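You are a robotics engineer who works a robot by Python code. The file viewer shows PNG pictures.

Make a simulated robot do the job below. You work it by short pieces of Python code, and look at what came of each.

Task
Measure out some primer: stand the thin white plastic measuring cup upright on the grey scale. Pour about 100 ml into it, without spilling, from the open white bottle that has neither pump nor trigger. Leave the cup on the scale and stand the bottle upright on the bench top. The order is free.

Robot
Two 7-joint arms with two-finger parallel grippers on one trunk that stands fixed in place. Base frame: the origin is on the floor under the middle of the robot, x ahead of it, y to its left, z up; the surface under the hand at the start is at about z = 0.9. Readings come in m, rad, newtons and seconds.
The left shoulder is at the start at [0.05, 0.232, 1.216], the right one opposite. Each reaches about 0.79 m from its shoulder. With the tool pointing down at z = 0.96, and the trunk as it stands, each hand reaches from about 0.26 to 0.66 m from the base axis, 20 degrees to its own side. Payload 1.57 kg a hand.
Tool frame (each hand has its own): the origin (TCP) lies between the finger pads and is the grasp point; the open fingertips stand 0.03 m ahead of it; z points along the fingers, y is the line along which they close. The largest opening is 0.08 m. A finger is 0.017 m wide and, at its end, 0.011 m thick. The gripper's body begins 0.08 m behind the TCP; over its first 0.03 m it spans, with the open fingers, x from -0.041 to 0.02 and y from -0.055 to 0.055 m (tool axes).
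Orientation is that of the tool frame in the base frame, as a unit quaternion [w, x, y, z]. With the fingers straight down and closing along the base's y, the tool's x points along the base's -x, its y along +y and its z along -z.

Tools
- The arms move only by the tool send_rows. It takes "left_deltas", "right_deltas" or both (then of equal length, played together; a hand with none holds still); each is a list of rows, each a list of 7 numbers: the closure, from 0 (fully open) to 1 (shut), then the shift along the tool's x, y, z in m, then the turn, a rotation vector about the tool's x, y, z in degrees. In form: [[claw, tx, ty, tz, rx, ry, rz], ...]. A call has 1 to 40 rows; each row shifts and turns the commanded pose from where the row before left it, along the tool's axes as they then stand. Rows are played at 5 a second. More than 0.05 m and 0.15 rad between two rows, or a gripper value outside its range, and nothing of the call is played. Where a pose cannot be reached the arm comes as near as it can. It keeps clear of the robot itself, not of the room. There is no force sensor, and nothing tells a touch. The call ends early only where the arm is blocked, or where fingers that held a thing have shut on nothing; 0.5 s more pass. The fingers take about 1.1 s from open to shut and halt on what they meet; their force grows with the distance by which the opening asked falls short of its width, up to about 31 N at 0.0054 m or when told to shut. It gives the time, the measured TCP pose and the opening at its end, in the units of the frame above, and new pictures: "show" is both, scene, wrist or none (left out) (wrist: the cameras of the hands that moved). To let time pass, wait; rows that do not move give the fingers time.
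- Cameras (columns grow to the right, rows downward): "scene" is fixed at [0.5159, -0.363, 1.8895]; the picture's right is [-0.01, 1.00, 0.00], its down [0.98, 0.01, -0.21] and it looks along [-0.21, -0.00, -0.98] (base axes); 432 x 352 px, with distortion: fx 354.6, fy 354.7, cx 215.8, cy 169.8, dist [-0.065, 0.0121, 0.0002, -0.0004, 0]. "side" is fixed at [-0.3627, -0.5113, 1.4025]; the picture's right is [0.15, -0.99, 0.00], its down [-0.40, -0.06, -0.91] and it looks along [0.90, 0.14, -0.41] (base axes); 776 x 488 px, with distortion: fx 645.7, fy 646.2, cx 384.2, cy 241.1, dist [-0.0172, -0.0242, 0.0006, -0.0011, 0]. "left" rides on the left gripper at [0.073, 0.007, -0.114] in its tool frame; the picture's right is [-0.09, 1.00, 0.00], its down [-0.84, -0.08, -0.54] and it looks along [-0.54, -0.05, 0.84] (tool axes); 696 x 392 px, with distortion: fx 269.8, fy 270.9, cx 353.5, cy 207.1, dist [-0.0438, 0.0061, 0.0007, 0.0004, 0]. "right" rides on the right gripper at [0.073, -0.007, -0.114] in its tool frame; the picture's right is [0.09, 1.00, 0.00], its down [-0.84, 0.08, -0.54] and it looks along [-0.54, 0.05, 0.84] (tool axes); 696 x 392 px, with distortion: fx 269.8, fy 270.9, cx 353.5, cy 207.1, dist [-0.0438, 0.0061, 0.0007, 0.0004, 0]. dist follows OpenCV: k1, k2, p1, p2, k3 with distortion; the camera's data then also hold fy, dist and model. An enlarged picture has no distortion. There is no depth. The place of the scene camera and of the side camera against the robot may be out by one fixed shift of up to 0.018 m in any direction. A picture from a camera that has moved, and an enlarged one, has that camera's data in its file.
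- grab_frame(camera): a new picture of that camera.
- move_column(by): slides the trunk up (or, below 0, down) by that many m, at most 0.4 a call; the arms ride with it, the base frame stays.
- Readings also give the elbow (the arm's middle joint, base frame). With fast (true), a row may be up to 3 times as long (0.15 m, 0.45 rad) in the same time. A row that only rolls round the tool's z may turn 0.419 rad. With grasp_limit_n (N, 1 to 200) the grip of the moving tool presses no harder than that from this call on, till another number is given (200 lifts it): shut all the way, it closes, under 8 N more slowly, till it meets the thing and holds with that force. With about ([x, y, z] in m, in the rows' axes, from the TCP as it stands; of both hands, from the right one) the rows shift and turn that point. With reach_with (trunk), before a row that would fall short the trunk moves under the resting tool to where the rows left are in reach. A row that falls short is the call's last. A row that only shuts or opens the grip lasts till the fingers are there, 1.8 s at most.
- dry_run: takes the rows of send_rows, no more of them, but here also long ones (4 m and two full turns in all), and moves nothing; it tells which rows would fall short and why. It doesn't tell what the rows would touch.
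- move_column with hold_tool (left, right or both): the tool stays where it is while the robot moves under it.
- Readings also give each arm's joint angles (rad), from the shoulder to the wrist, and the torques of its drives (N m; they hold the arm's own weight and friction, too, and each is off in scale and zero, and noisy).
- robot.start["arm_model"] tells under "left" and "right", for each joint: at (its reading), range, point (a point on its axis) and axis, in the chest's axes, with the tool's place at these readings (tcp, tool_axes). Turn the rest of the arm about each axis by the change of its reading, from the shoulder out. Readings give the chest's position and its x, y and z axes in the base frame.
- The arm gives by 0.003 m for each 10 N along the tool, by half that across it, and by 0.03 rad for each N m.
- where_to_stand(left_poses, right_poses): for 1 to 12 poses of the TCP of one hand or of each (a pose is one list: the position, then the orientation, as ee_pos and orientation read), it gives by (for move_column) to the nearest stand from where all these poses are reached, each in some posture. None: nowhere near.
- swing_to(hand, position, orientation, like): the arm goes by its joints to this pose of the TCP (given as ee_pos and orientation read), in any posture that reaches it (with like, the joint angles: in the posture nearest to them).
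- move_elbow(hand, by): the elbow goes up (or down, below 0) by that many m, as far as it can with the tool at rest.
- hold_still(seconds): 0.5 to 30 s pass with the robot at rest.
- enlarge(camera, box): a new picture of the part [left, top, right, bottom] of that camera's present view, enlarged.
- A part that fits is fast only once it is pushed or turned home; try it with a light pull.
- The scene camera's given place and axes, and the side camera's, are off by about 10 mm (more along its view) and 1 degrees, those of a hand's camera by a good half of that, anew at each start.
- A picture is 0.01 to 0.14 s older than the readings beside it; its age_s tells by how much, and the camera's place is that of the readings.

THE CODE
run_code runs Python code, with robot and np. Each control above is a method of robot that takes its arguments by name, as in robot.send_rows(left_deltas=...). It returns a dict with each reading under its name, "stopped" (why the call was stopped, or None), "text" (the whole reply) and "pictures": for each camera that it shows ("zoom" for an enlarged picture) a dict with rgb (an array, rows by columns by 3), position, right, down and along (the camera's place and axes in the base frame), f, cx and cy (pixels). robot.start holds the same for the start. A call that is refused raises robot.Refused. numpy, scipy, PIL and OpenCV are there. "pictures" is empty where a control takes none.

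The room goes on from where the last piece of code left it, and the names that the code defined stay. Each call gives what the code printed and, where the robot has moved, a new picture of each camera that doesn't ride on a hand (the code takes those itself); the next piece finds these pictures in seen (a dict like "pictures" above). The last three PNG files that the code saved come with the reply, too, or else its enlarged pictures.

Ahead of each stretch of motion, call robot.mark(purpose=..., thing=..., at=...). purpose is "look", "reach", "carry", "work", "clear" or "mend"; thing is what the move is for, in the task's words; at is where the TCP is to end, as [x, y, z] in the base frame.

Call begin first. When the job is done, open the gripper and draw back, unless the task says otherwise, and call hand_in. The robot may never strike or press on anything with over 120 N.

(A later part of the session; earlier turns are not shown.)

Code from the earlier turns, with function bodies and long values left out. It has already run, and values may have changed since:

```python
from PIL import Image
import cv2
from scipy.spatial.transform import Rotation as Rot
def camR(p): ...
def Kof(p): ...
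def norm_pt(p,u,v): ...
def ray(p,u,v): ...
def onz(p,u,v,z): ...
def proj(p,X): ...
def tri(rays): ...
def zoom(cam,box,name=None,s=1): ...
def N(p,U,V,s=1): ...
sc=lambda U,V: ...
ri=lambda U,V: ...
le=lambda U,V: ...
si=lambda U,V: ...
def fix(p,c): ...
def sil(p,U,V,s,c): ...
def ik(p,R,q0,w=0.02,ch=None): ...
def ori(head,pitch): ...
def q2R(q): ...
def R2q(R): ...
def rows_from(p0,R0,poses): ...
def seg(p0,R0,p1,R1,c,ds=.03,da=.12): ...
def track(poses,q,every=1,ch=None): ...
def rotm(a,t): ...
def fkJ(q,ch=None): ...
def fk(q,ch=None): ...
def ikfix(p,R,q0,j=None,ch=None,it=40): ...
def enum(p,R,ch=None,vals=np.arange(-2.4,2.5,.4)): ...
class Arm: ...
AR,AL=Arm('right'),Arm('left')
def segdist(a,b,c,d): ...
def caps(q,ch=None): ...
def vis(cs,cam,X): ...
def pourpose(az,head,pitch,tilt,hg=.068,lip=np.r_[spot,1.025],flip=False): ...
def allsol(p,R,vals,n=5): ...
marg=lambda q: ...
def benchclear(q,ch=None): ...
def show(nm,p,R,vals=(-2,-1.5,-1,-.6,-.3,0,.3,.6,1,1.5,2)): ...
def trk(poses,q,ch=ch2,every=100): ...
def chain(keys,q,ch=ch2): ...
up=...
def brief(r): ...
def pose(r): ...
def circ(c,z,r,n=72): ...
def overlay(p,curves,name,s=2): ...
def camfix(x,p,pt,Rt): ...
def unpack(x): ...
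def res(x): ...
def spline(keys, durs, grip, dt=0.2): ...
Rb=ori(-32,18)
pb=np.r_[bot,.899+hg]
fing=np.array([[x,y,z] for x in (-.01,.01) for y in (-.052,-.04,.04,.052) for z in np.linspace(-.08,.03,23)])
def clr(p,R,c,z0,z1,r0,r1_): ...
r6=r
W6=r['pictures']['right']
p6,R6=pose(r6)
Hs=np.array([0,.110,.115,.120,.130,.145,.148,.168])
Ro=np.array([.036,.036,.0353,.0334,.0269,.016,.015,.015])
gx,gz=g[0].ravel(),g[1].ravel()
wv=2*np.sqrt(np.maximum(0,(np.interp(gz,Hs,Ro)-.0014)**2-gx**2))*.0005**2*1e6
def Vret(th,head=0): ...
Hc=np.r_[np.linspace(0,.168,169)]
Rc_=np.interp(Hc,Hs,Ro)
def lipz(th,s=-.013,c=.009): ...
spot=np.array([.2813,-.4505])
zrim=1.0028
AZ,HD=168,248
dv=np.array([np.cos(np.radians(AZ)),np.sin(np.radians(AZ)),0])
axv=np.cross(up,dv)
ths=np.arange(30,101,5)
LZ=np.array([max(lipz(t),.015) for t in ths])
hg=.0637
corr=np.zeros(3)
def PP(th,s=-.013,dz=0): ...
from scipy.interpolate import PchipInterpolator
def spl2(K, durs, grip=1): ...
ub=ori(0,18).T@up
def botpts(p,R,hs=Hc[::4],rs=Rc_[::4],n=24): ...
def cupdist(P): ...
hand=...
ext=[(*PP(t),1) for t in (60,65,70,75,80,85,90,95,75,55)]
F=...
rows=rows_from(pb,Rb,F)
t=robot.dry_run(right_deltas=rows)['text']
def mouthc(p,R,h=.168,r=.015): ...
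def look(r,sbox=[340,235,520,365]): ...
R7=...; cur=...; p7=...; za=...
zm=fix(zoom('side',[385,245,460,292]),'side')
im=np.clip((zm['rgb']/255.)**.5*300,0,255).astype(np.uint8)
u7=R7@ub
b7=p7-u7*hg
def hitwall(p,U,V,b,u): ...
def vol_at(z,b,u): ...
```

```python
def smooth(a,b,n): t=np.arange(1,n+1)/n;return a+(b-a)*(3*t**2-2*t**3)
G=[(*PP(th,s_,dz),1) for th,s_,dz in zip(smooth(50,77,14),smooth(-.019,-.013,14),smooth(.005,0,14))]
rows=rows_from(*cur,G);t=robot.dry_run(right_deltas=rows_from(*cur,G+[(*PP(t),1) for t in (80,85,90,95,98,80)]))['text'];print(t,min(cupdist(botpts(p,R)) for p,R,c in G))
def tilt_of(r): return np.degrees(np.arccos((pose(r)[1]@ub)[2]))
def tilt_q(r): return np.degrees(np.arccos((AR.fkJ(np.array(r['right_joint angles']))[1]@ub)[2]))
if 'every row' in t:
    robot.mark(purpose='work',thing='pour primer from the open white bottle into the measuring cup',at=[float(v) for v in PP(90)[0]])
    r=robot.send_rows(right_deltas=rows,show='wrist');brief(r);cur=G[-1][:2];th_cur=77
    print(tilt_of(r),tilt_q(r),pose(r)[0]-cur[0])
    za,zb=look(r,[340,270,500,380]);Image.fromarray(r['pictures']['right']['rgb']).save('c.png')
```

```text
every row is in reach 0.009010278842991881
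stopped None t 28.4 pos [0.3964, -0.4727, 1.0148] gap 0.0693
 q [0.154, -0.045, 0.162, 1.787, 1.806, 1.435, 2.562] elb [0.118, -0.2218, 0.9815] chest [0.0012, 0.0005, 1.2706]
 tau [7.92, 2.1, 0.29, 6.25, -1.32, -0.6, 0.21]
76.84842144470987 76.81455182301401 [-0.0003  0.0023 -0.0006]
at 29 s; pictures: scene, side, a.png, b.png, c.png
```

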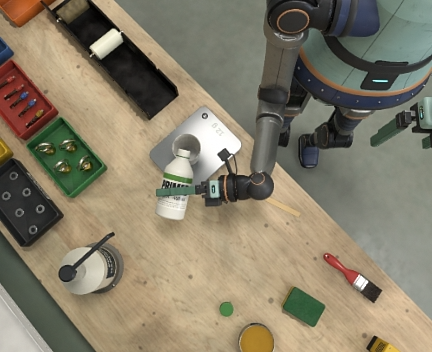

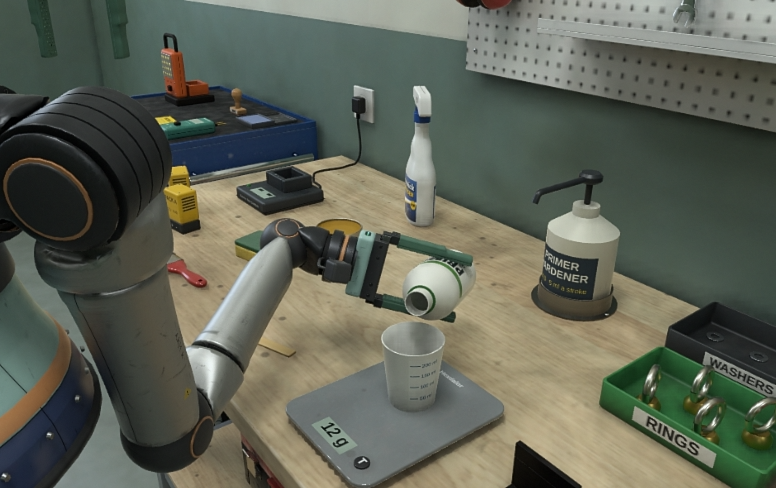

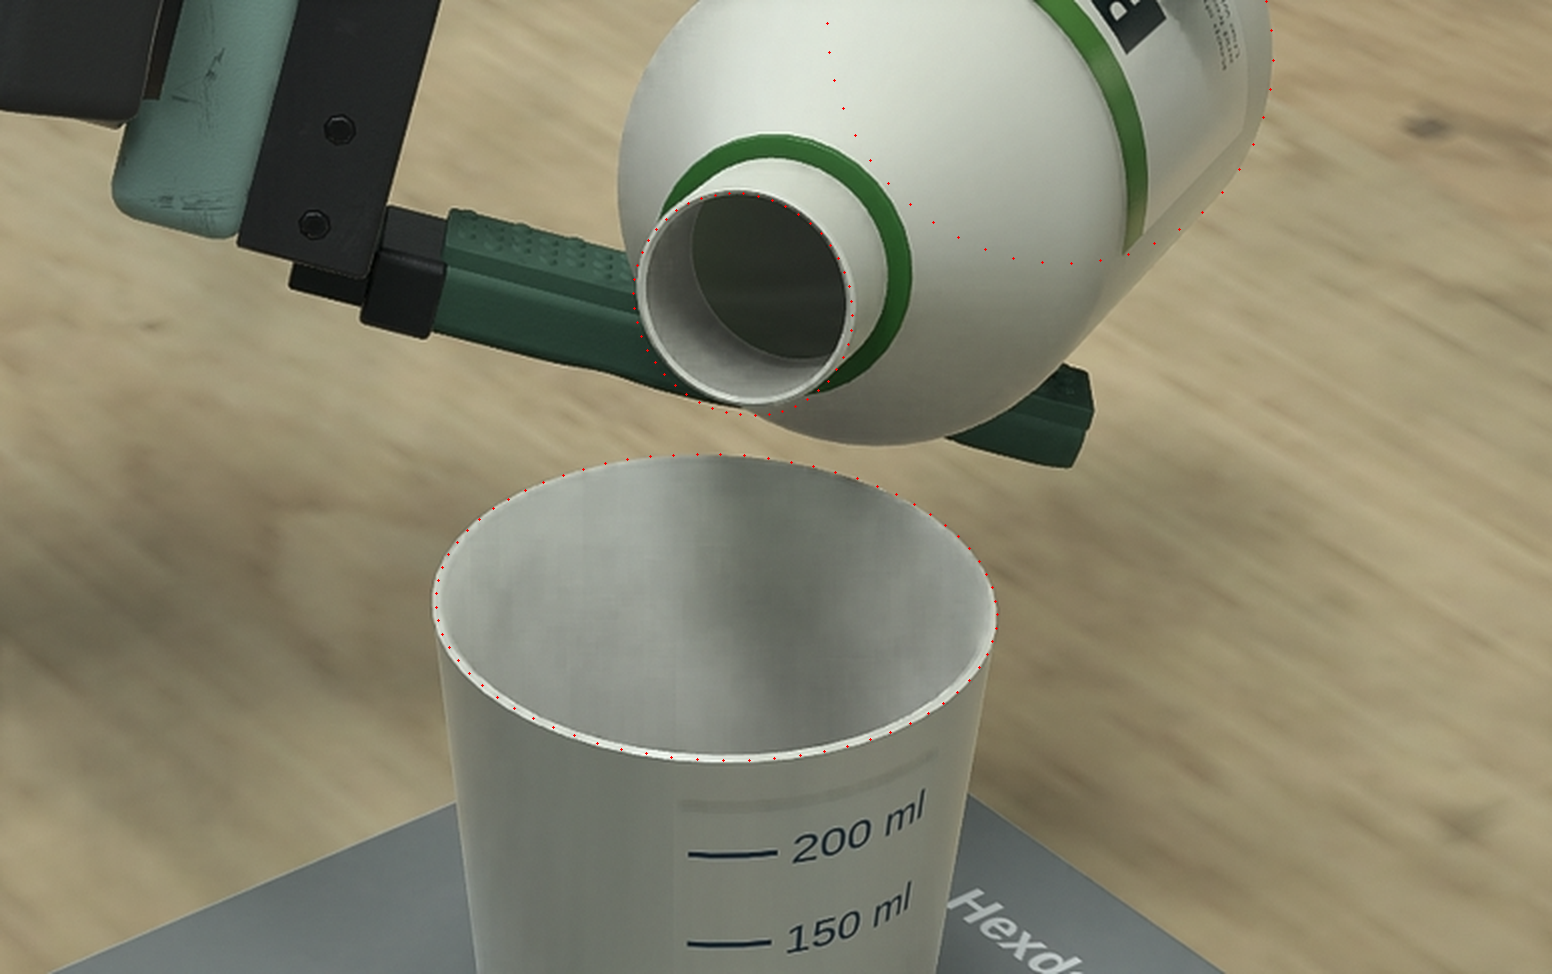

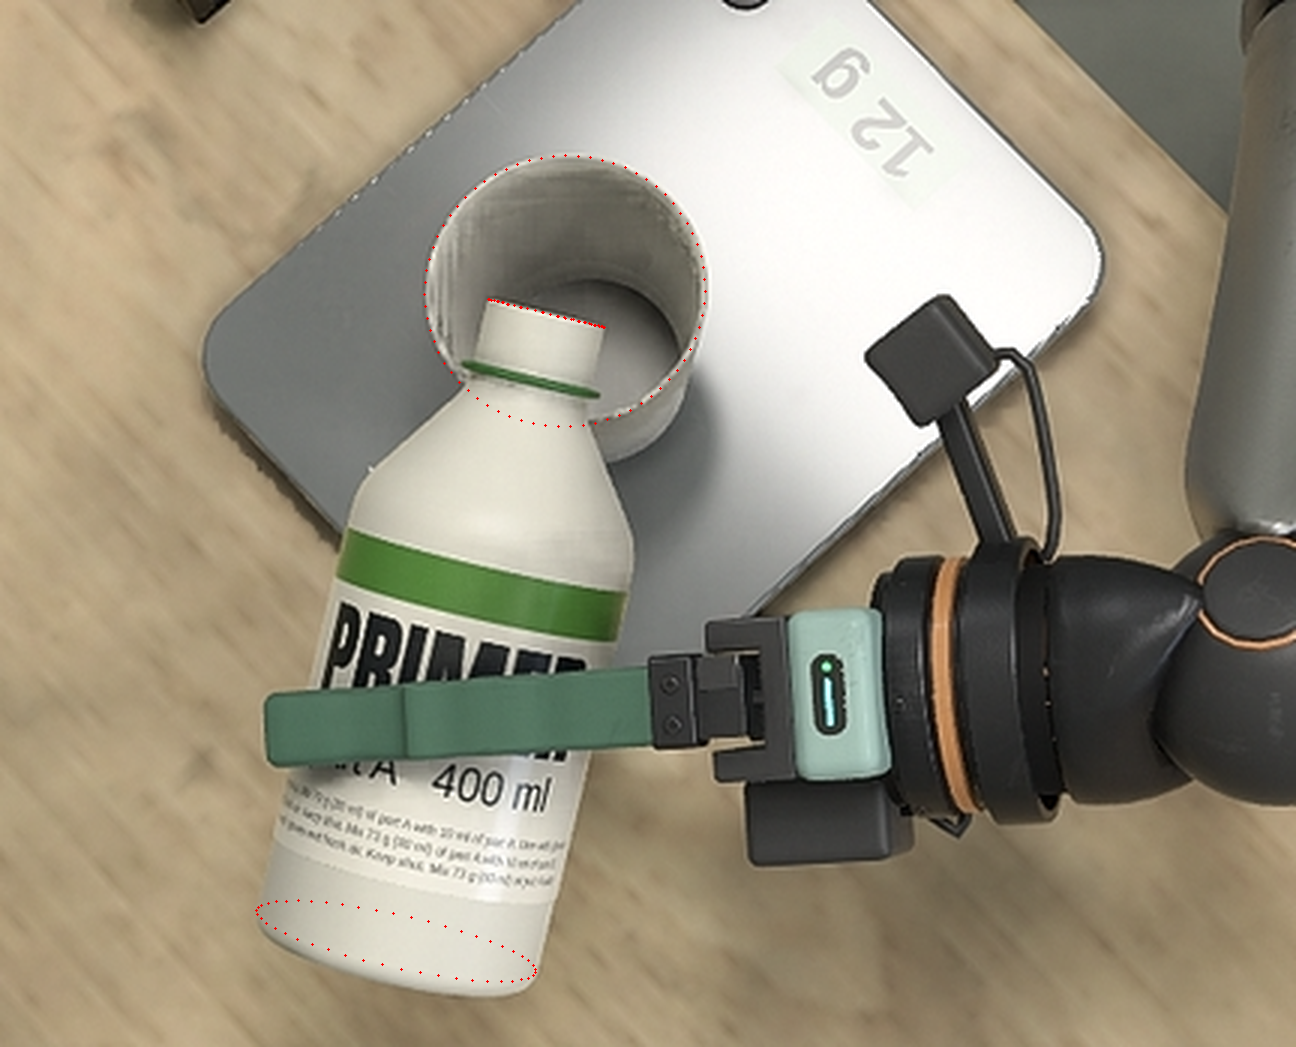

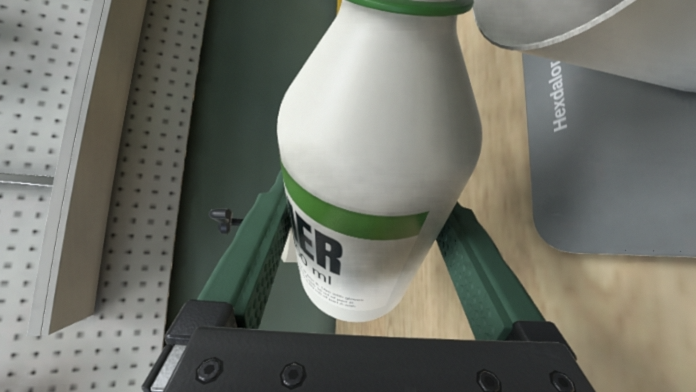

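```python
LOG=[]
def snap(tag):
    z=robot.enlarge(camera='side',box=[290,280,480,470]);im=z['pictures']['zoom']['rgb'][:,140:640].copy()
    cv2.putText(im,tag,(5,25),cv2.FONT_HERSHEY_SIMPLEX,.8,(255,0,0),2);LOG.append(im);return im
def tilt_to(th,n,lin=False):
    global cur,th_cur
    G=[(*PP(t),1) for t in (np.linspace(th_cur,th,n+1)[1:] if lin else smooth(th_cur,th,n))]
    r=robot.send_rows(right_deltas=rows_from(*cur,G));cur=G[-1][:2];th_cur=th
    print('stopped',r['stopped'],'t',r['clock'],'tilt %.2f %.2f'%(tilt_of(r),tilt_q(r)),pose(r)[0]-cur[0],r['right_joint angles']);return r
r=tilt_to(85,10);a=snap('t=%.1f'%r['clock'])
r=robot.hold_still(seconds=1.0);b=snap('t=%.1f'%r['clock'])
Image.fromarray(np.hstack([a,b])).save('a.png')
```

```text
stopped None t 31.3 tilt 85.03 84.98 [ 0.0004  0.0015 -0.0006] [0.133, -0.03, 0.145, 1.81, 1.796, 1.414, 2.7]
at 33 s; pictures: scene, side, a.png
```

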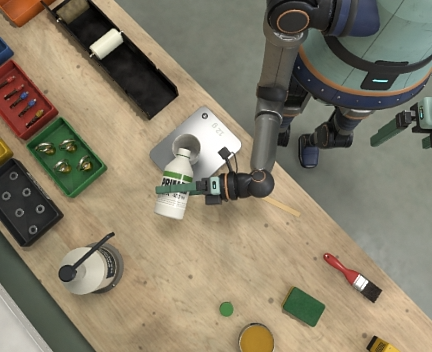

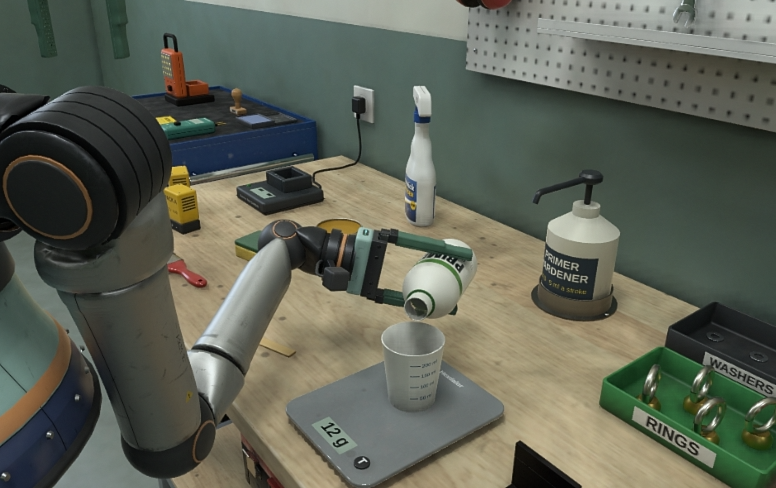

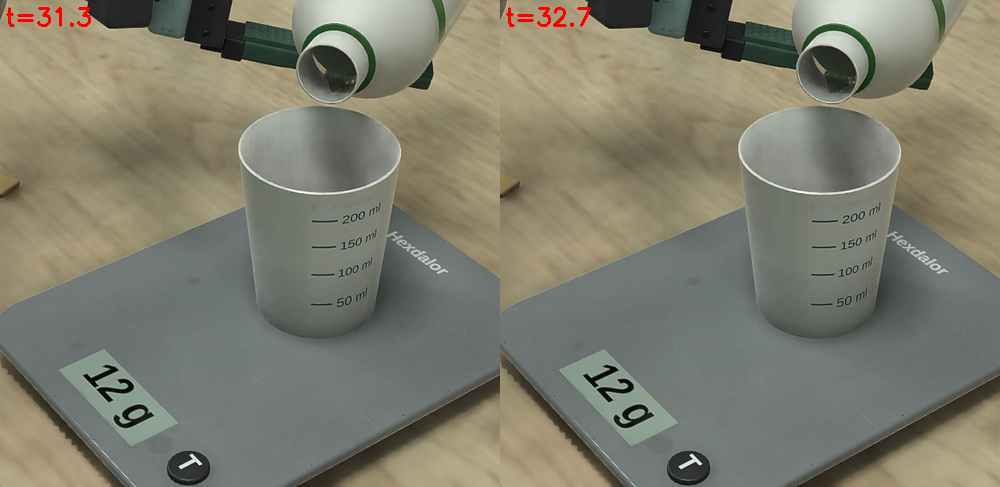

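```python
print([(t,round(Vret(t))) for t in np.arange(85,94.1,.5)])
r=tilt_to(89.5,10,lin=True);ims=[snap('t=%.1f'%r['clock'])]
for k in range(2):
    r=robot.hold_still(seconds=.6);ims.append(snap('t=%.1f'%r['clock']))
Image.fromarray(np.hstack(ims)).save('a.png')
```

```text
[(np.float64(85.0), 198), (np.float64(85.5), 190), (np.float64(86.0), 182), (np.float64(86.5), 175), (np.float64(87.0), 167), (np.float64(87.5), 159), (np.float64(88.0), 151), (np.float64(88.5), 144), (np.float64(89.0), 136), (np.float64(89.5), 128), (np.float64(90.0), 120), (np.float64(90.5), 114), (np.float64(91.0), 107), (np.float64(91.5), 100), (np.float64(92.0), 93), (np.float64(92.5), 86), (np.float64(93.0), 79), (np.float64(93.5), 73), (np.float64(94.0), 66)]
stopped None t 35.2 tilt 89.45 89.49 [ 0.0008  0.0018 -0.0001] [0.122, -0.028, 0.143, 1.829, 1.778, 1.395, 2.768]
at 39 s; pictures: scene, side, a.png
```

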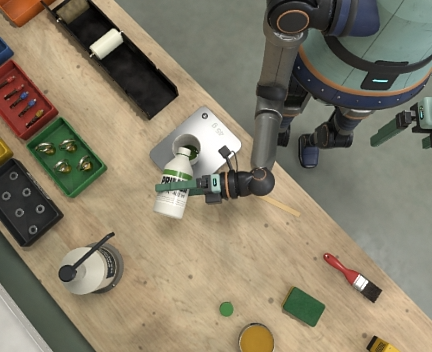

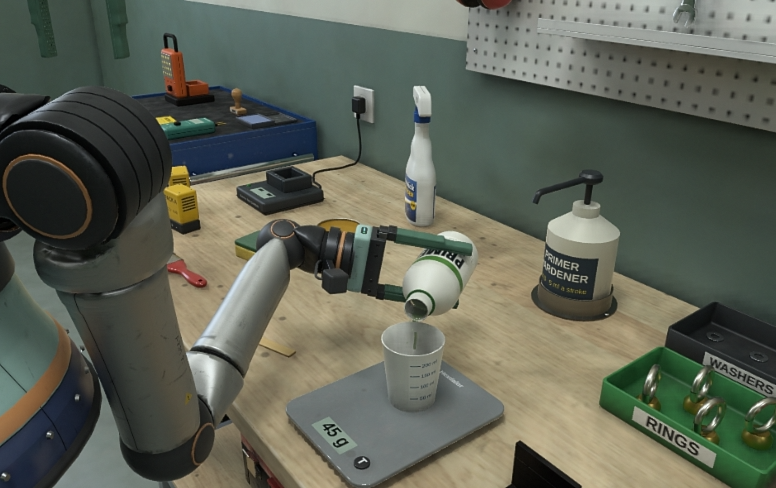

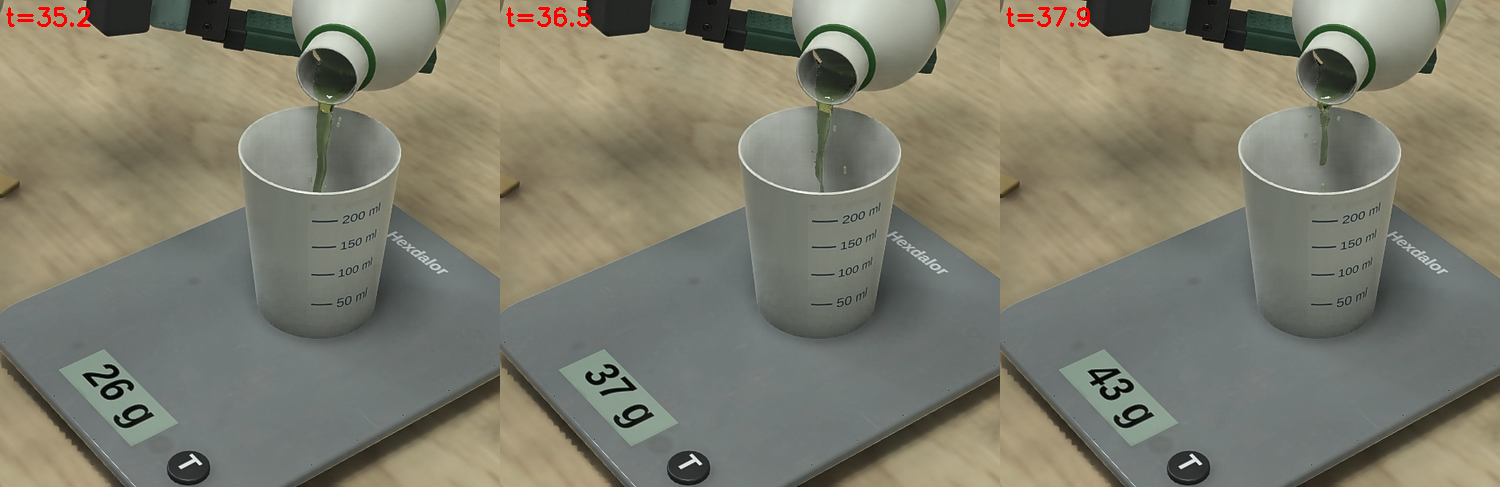

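```python
s_cur=-.013
def tilt_to(th,n,lin=False,s=None):
    global cur,th_cur,s_cur
    s=s_cur if s is None else s
    G=[(*PP(t,s_),1) for t,s_ in zip(np.linspace(th_cur,th,n+1)[1:] if lin else smooth(th_cur,th,n),smooth(s_cur,s,n))]
    r=robot.send_rows(right_deltas=rows_from(*cur,G));cur=G[-1][:2];th_cur=th;s_cur=s
    print('stopped',r['stopped'],'t',r['clock'],'tilt %.2f %.2f'%(tilt_of(r),tilt_q(r)),pose(r)[0]-cur[0],r['right_joint angles']);return r
r=tilt_to(93,8,lin=True,s=-.008);ims=[snap('t=%.1f'%r['clock'])]
r=robot.hold_still(seconds=.6);ims.append(snap('t=%.1f'%r['clock']))
Image.fromarray(np.hstack(ims)).save('a.png')
```

```text
stopped None t 43.4 tilt 93.18 92.93 [-0.001   0.002  -0.0004] [0.094, -0.033, 0.14, 1.871, 1.766, 1.381, 2.813]
at 46 s; pictures: scene, side, a.png
```

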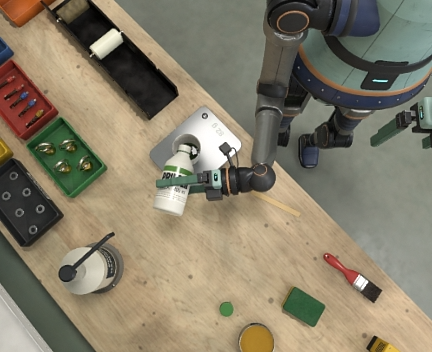

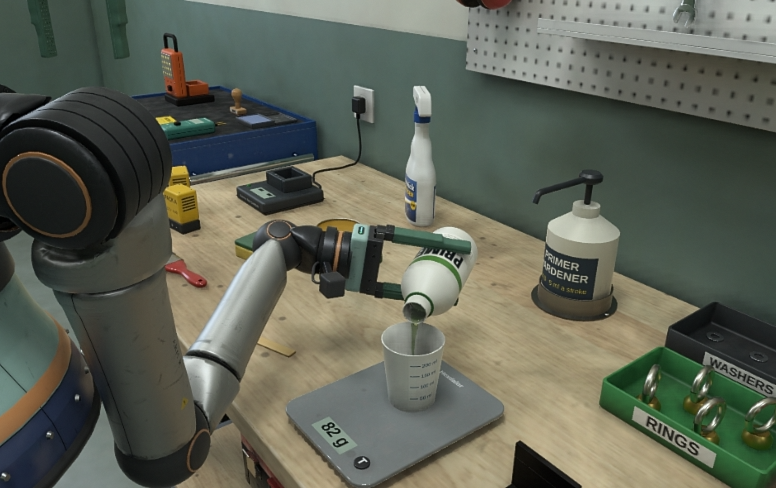

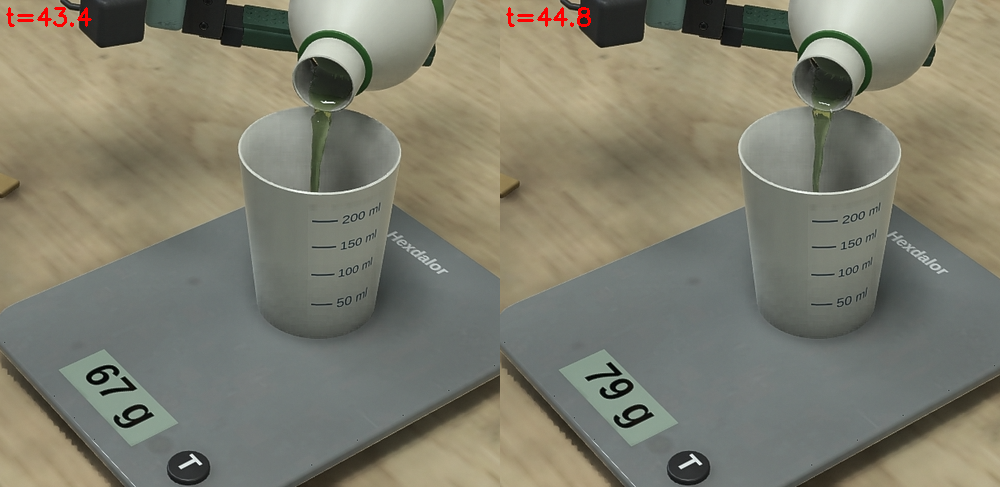

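```python
r=tilt_to(94.4,4,lin=True);ims=[snap('t=%.1f'%r['clock'])]
r=robot.hold_still(seconds=.6);ims.append(snap('t=%.1f'%r['clock']))
Image.fromarray(np.hstack(ims)).save('a.png')
```

```text
stopped None t 49.6 tilt 94.83 94.70 [-0.0005  0.0013 -0.0008] [0.093, -0.031, 0.14, 1.874, 1.759, 1.374, 2.841]
at 52 s; pictures: scene, side, a.png
```

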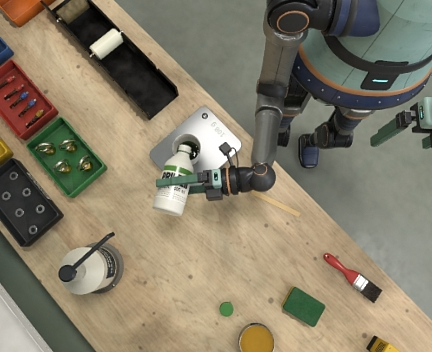

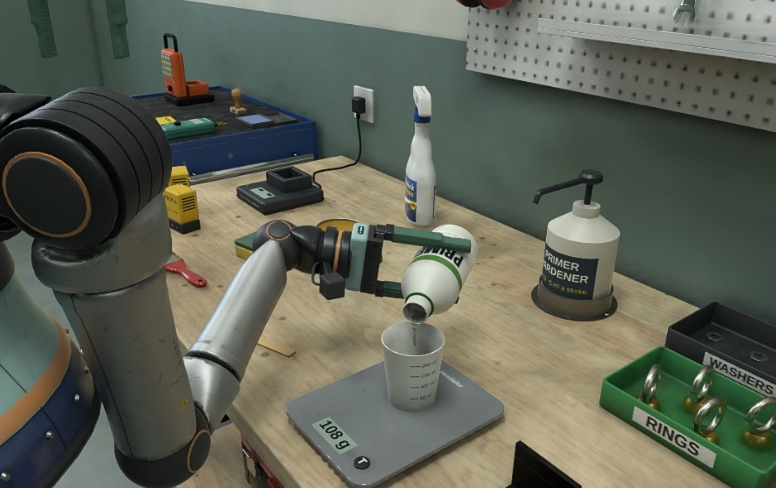

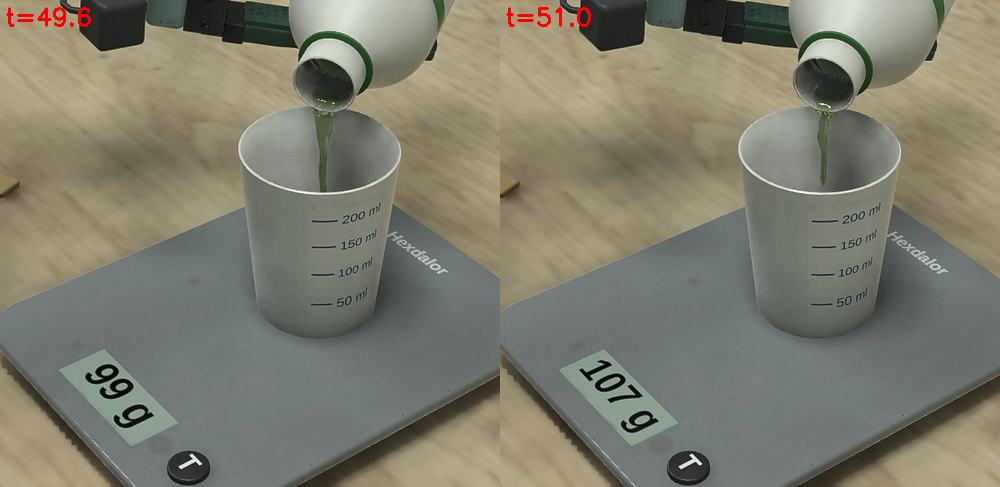

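```python
G=[(*PP(t,s_),1) for t,s_ in [(91,-.008),(86,-.008),(81,-.009),(76,-.010),(71,-.012),(66,-.014),(62,-.016),(60,-.017)]]
r=robot.send_rows(right_deltas=rows_from(*cur,G));cur=G[-1][:2];th_cur=60;s_cur=-.017;brief(r)
Image.fromarray(snap('t=%.1f'%r['clock'])).save('a.png')
zb=fix(zoom('scene',[155,118,220,180],'b.png',3),'scene')
```

```text
stopped None t 56.8 pos [0.3944, -0.4727, 1.0059] gap 0.0692
 q [0.202, -0.051, 0.178, 1.74, 1.826, 1.515, 2.281] elb [0.1242, -0.2215, 0.9866] chest [-0.002, -0.0005, 1.271]
 tau [8.02, 1.65, -0.29, 6.48, -1.09, -0.53, 0.1]
at 57 s; pictures: scene, side, a.png, b.png
```

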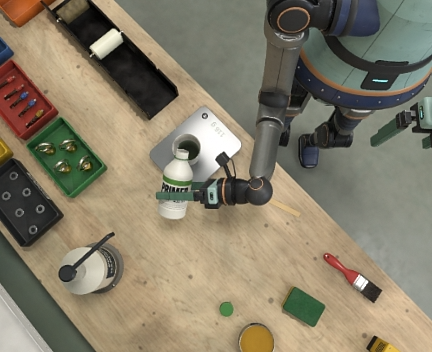

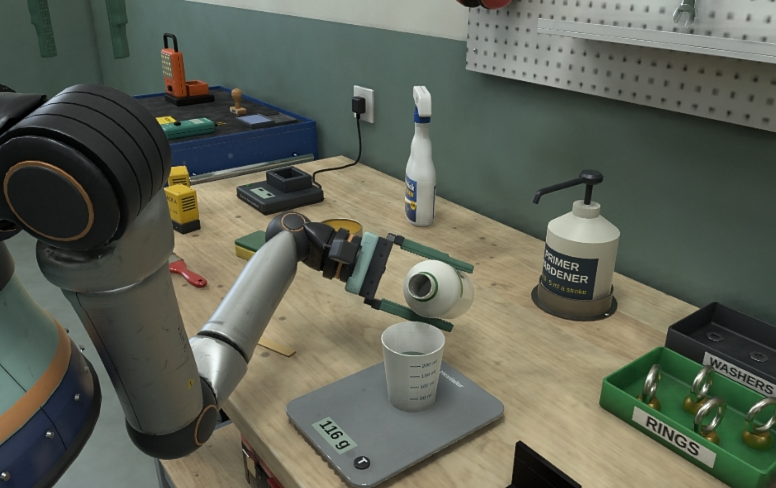

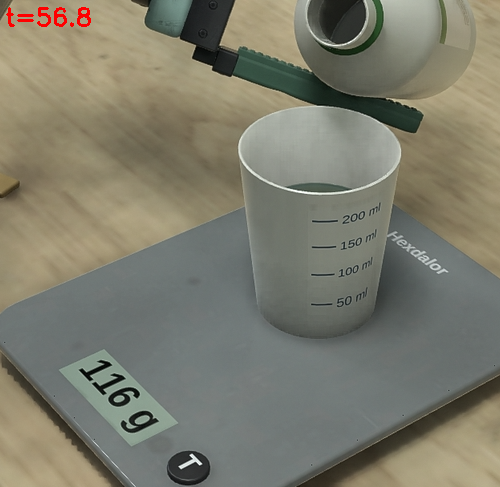

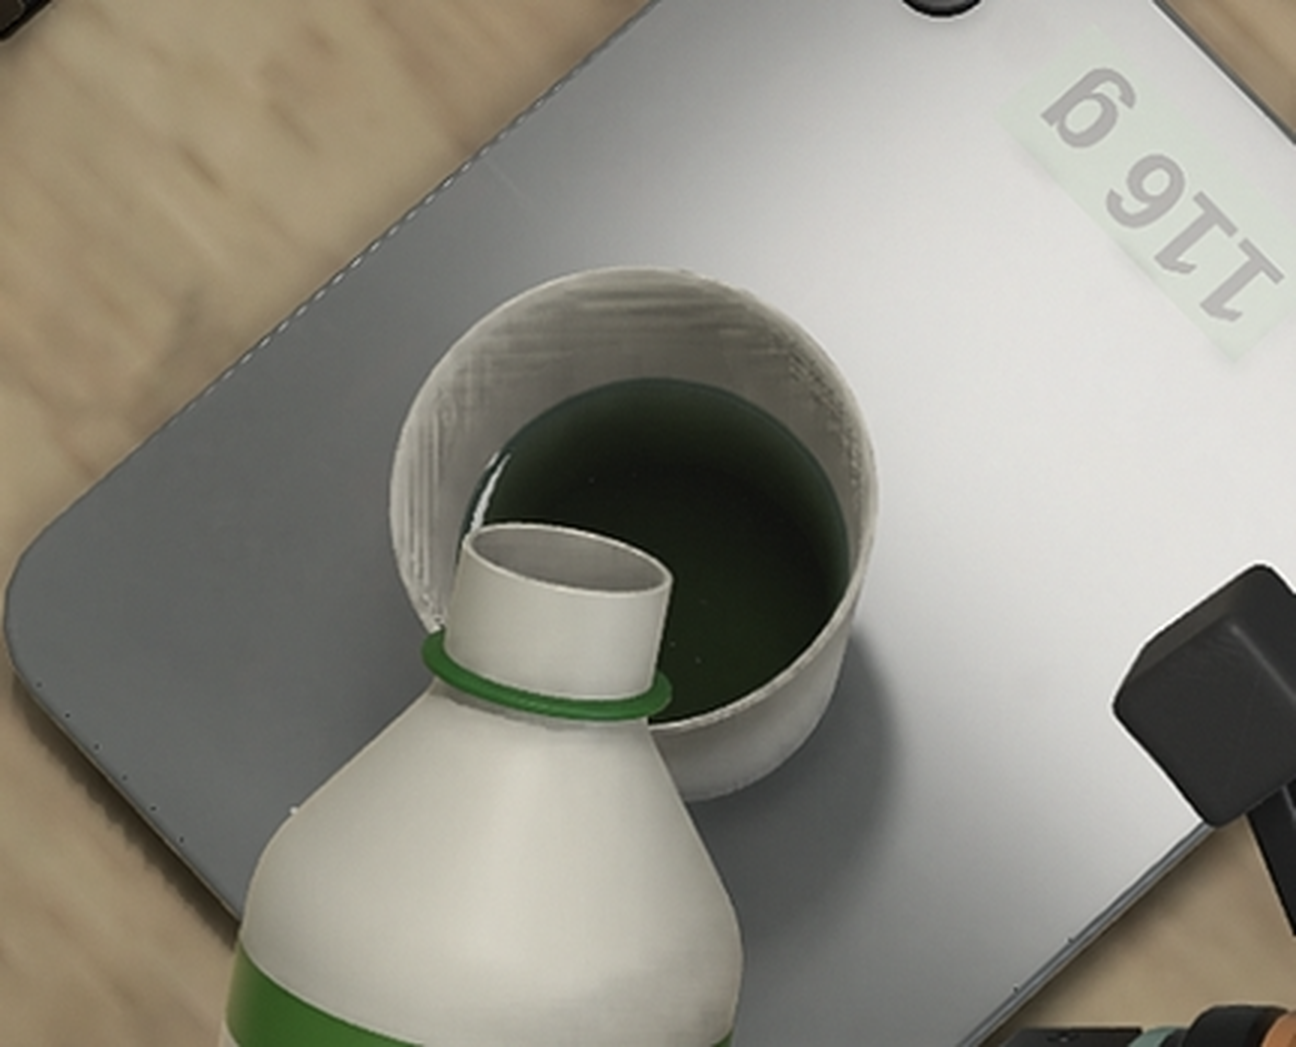

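```python
za=fix(zoom('side',[350,310,480,420],'a.png',2),'side')
def hitcup(p,U,V,far,wall=0.):
    o,d=ray(p,U,V);ts=np.arange(.5,1.2,.00005);P=o+ts[:,None]*d;h=P[:,2]-(zrim-.085)
    ins=(np.linalg.norm(P[:,:2]-spot,axis=1)<.0277+.0092*h/.085-wall)&(h<.09);i=np.where(ins)[0];return h[i[-1] if far else i[0]]
mk=[hitcup(za,U/2,V/2,False) for U,V in [(765,789),(770,686),(773,590),(776,500)]];print('marks',mk)
g_=za['rgb'].astype(int);col=g_[:,375:385].mean((1,2));j=np.argmin(np.diff(col[150:200]))+150;print(j)
hs=hitcup(za,380,j+.5,True,.001);print('side level',hs,np.interp(hs,mk,[50,100,150,200]))
h2=hitcup(zb,652/3,377/3,True,.001);print('scene level',h2,np.interp(h2,mk,[50,100,150,200]),'floor',hitcup(zb,668/3,481/3,True,.001))
zz=zoom('right',[440,0,696,300],'c.png',2)
```

```text
marks [np.float64(0.020165693642119842), np.float64(0.03814869433355084), np.float64(0.05452198798425134), np.float64(0.06956913180915736)]
183
side level 0.04487942409117074 120.5539884070055
scene level 0.0430381363490715 114.93114983408202 floor -0.0018624438590346681
at 57 s; pictures: a.png, c.png
```

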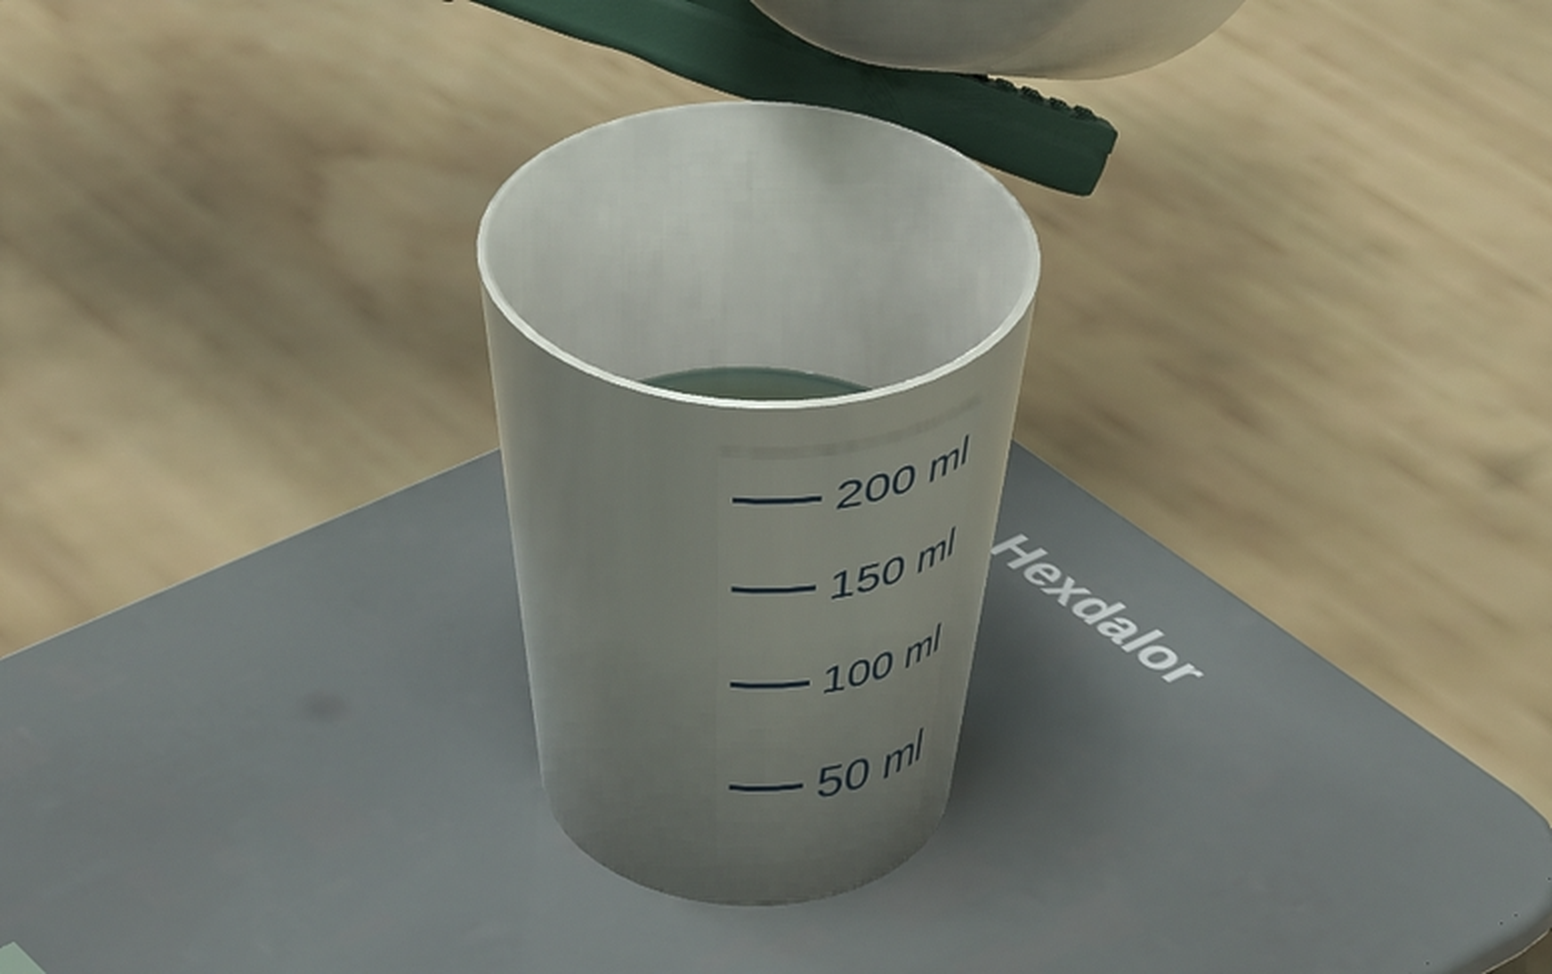

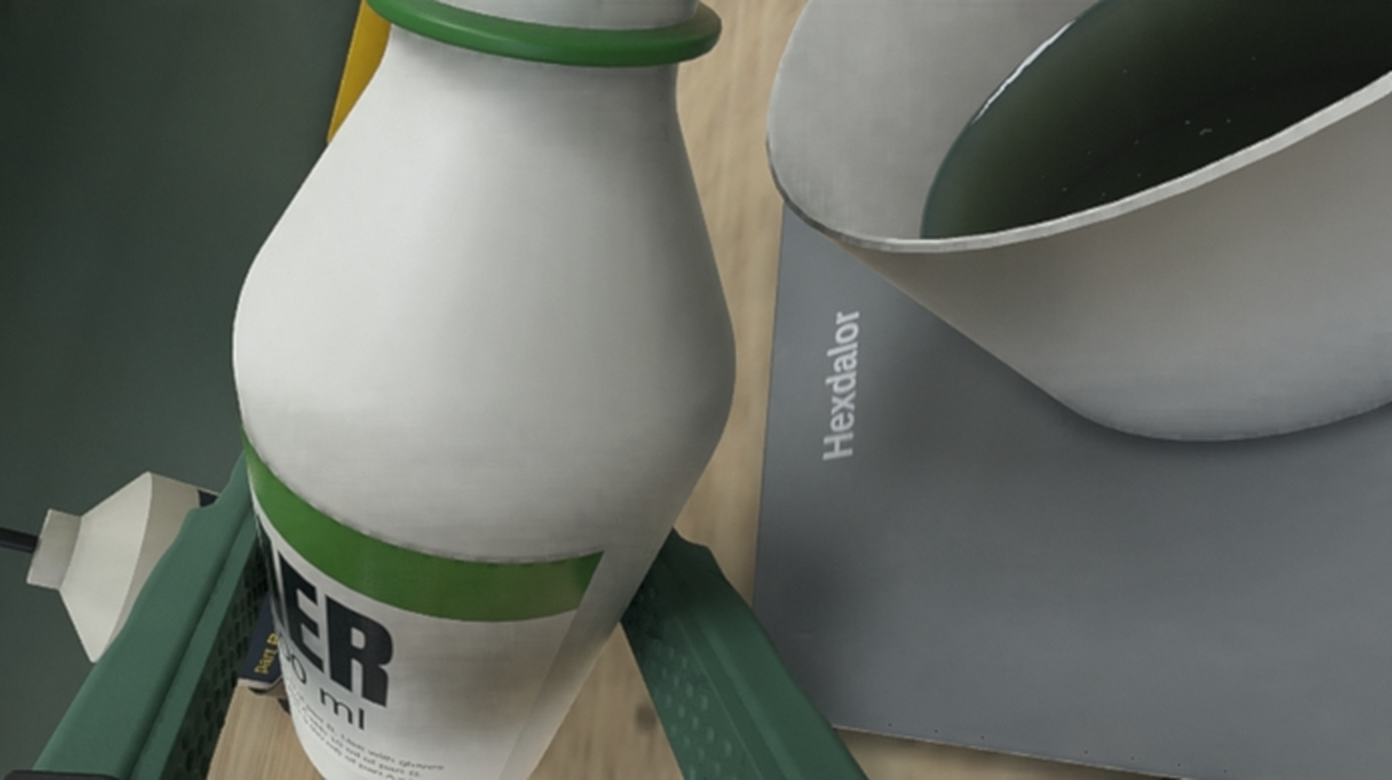

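```python
tiles=[np.array(Image.fromarray(im[60:210,270:390]).resize((420,525),Image.BICUBIC)) for im in LOG[2:10]]
Image.fromarray(np.vstack([np.hstack(tiles[:4]),np.hstack(tiles[4:8])])).save('a.png')
zz=zoom('side',[385,262,465,330],'b.png',2)
zz=zoom('left',[40,20,220,140],'c.png',2)
```

```text
at 57 s; pictures: a.png, b.png, c.png
```

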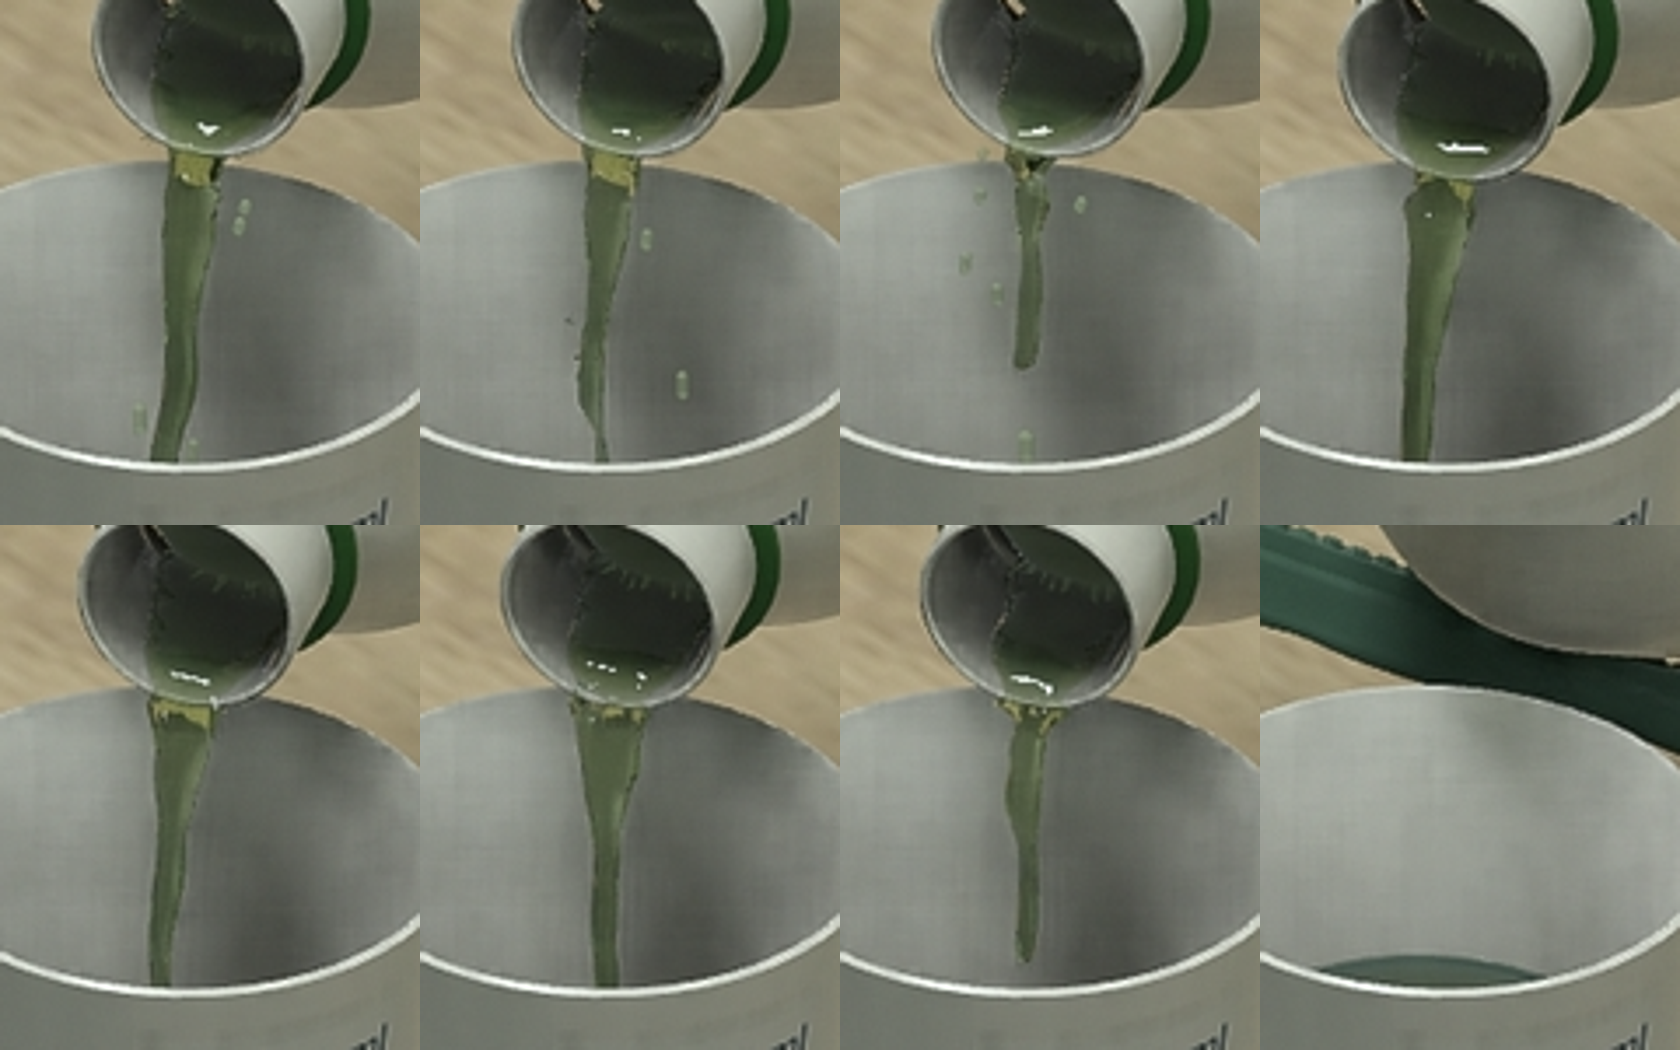

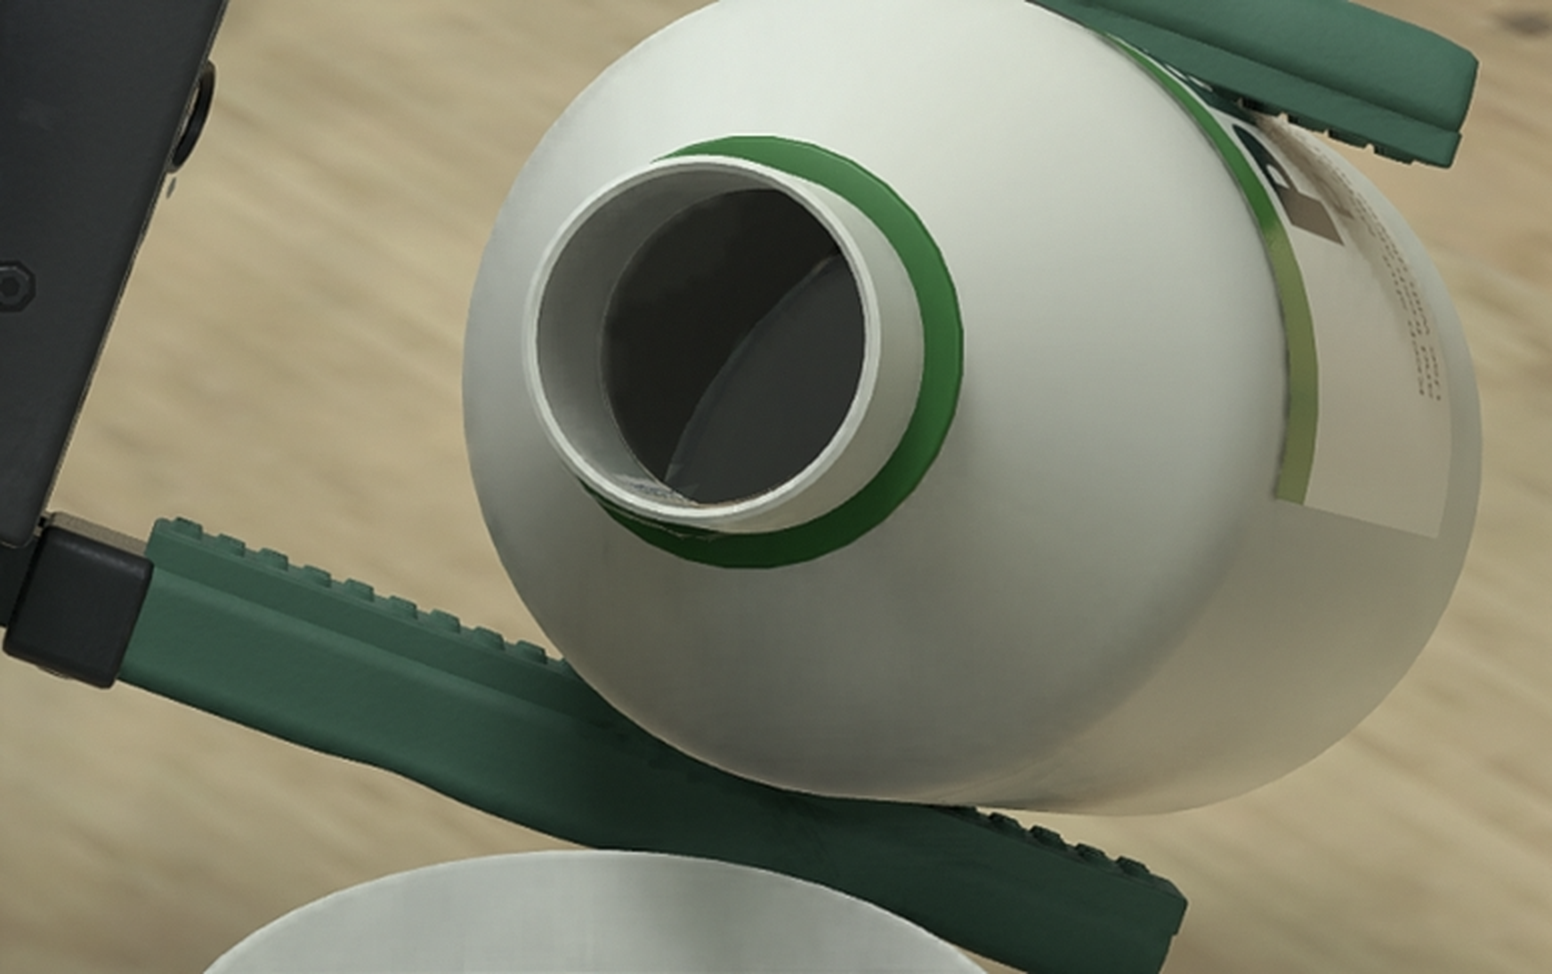

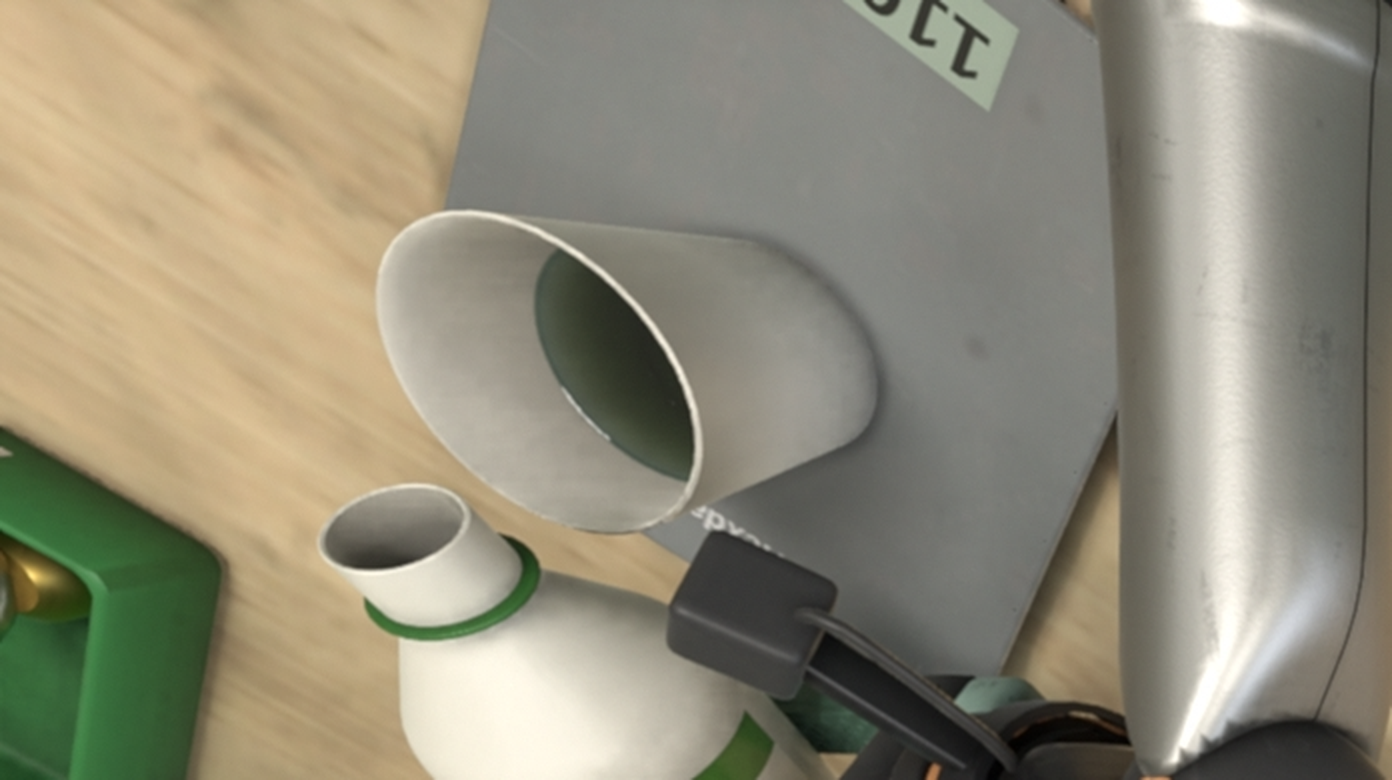

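```python
pend=pb+[0,0,.0]
H=spl2([np.r_[cur[0],HD-360,60],np.r_[PP(33,-.045,.003)[0],HD-360,33],np.r_[.47,-.425,1.018,-88,6],np.r_[pb+[-.006,-.006,.032],-34,0],np.r_[pb+[0,0,.005],-32,0],np.r_[pend,-32,0]],[1.2,1.0,1.8,.6,.6])
rows=rows_from(*cur,H);t=robot.dry_run(right_deltas=rows)['text'];print(t,min(cupdist(botpts(p,R)) for p,R,c in H),np.max([np.linalg.norm(x[4:]) for x in rows]),pose(r)[0]-cur[0],np.degrees(Rot.from_matrix(pose(r)[1]@cur[1].T).as_rotvec()))
if 'every row' in t and np.max([np.linalg.norm(x[4:]) for x in rows])<8.55:
    robot.mark(purpose='carry',thing='open white bottle',at=[float(v) for v in pend])
    r=robot.send_rows(right_deltas=rows,show='wrist');brief(r);r8=r;cur=H[-1][:2]
    p8,R8=pose(r);print(p8-p6,np.degrees(Rot.from_matrix(R8@R6.T).as_rotvec()))
    Image.fromarray(np.vstack([W6['rgb'],r['pictures']['right']['rgb']])).save('c.png')
    zz=zoom('side',[270,175,390,295],'a.png',2)
    zz=zoom('side',[270,280,520,488],'b.png',2)
```

```text
every row is in reach 0.013672842775386742 8.73647107162747 [ 0.0008  0.0017 -0.0002] [-0.0762 -0.01   -0.1828]
at 57 s; pictures: scene, side
```

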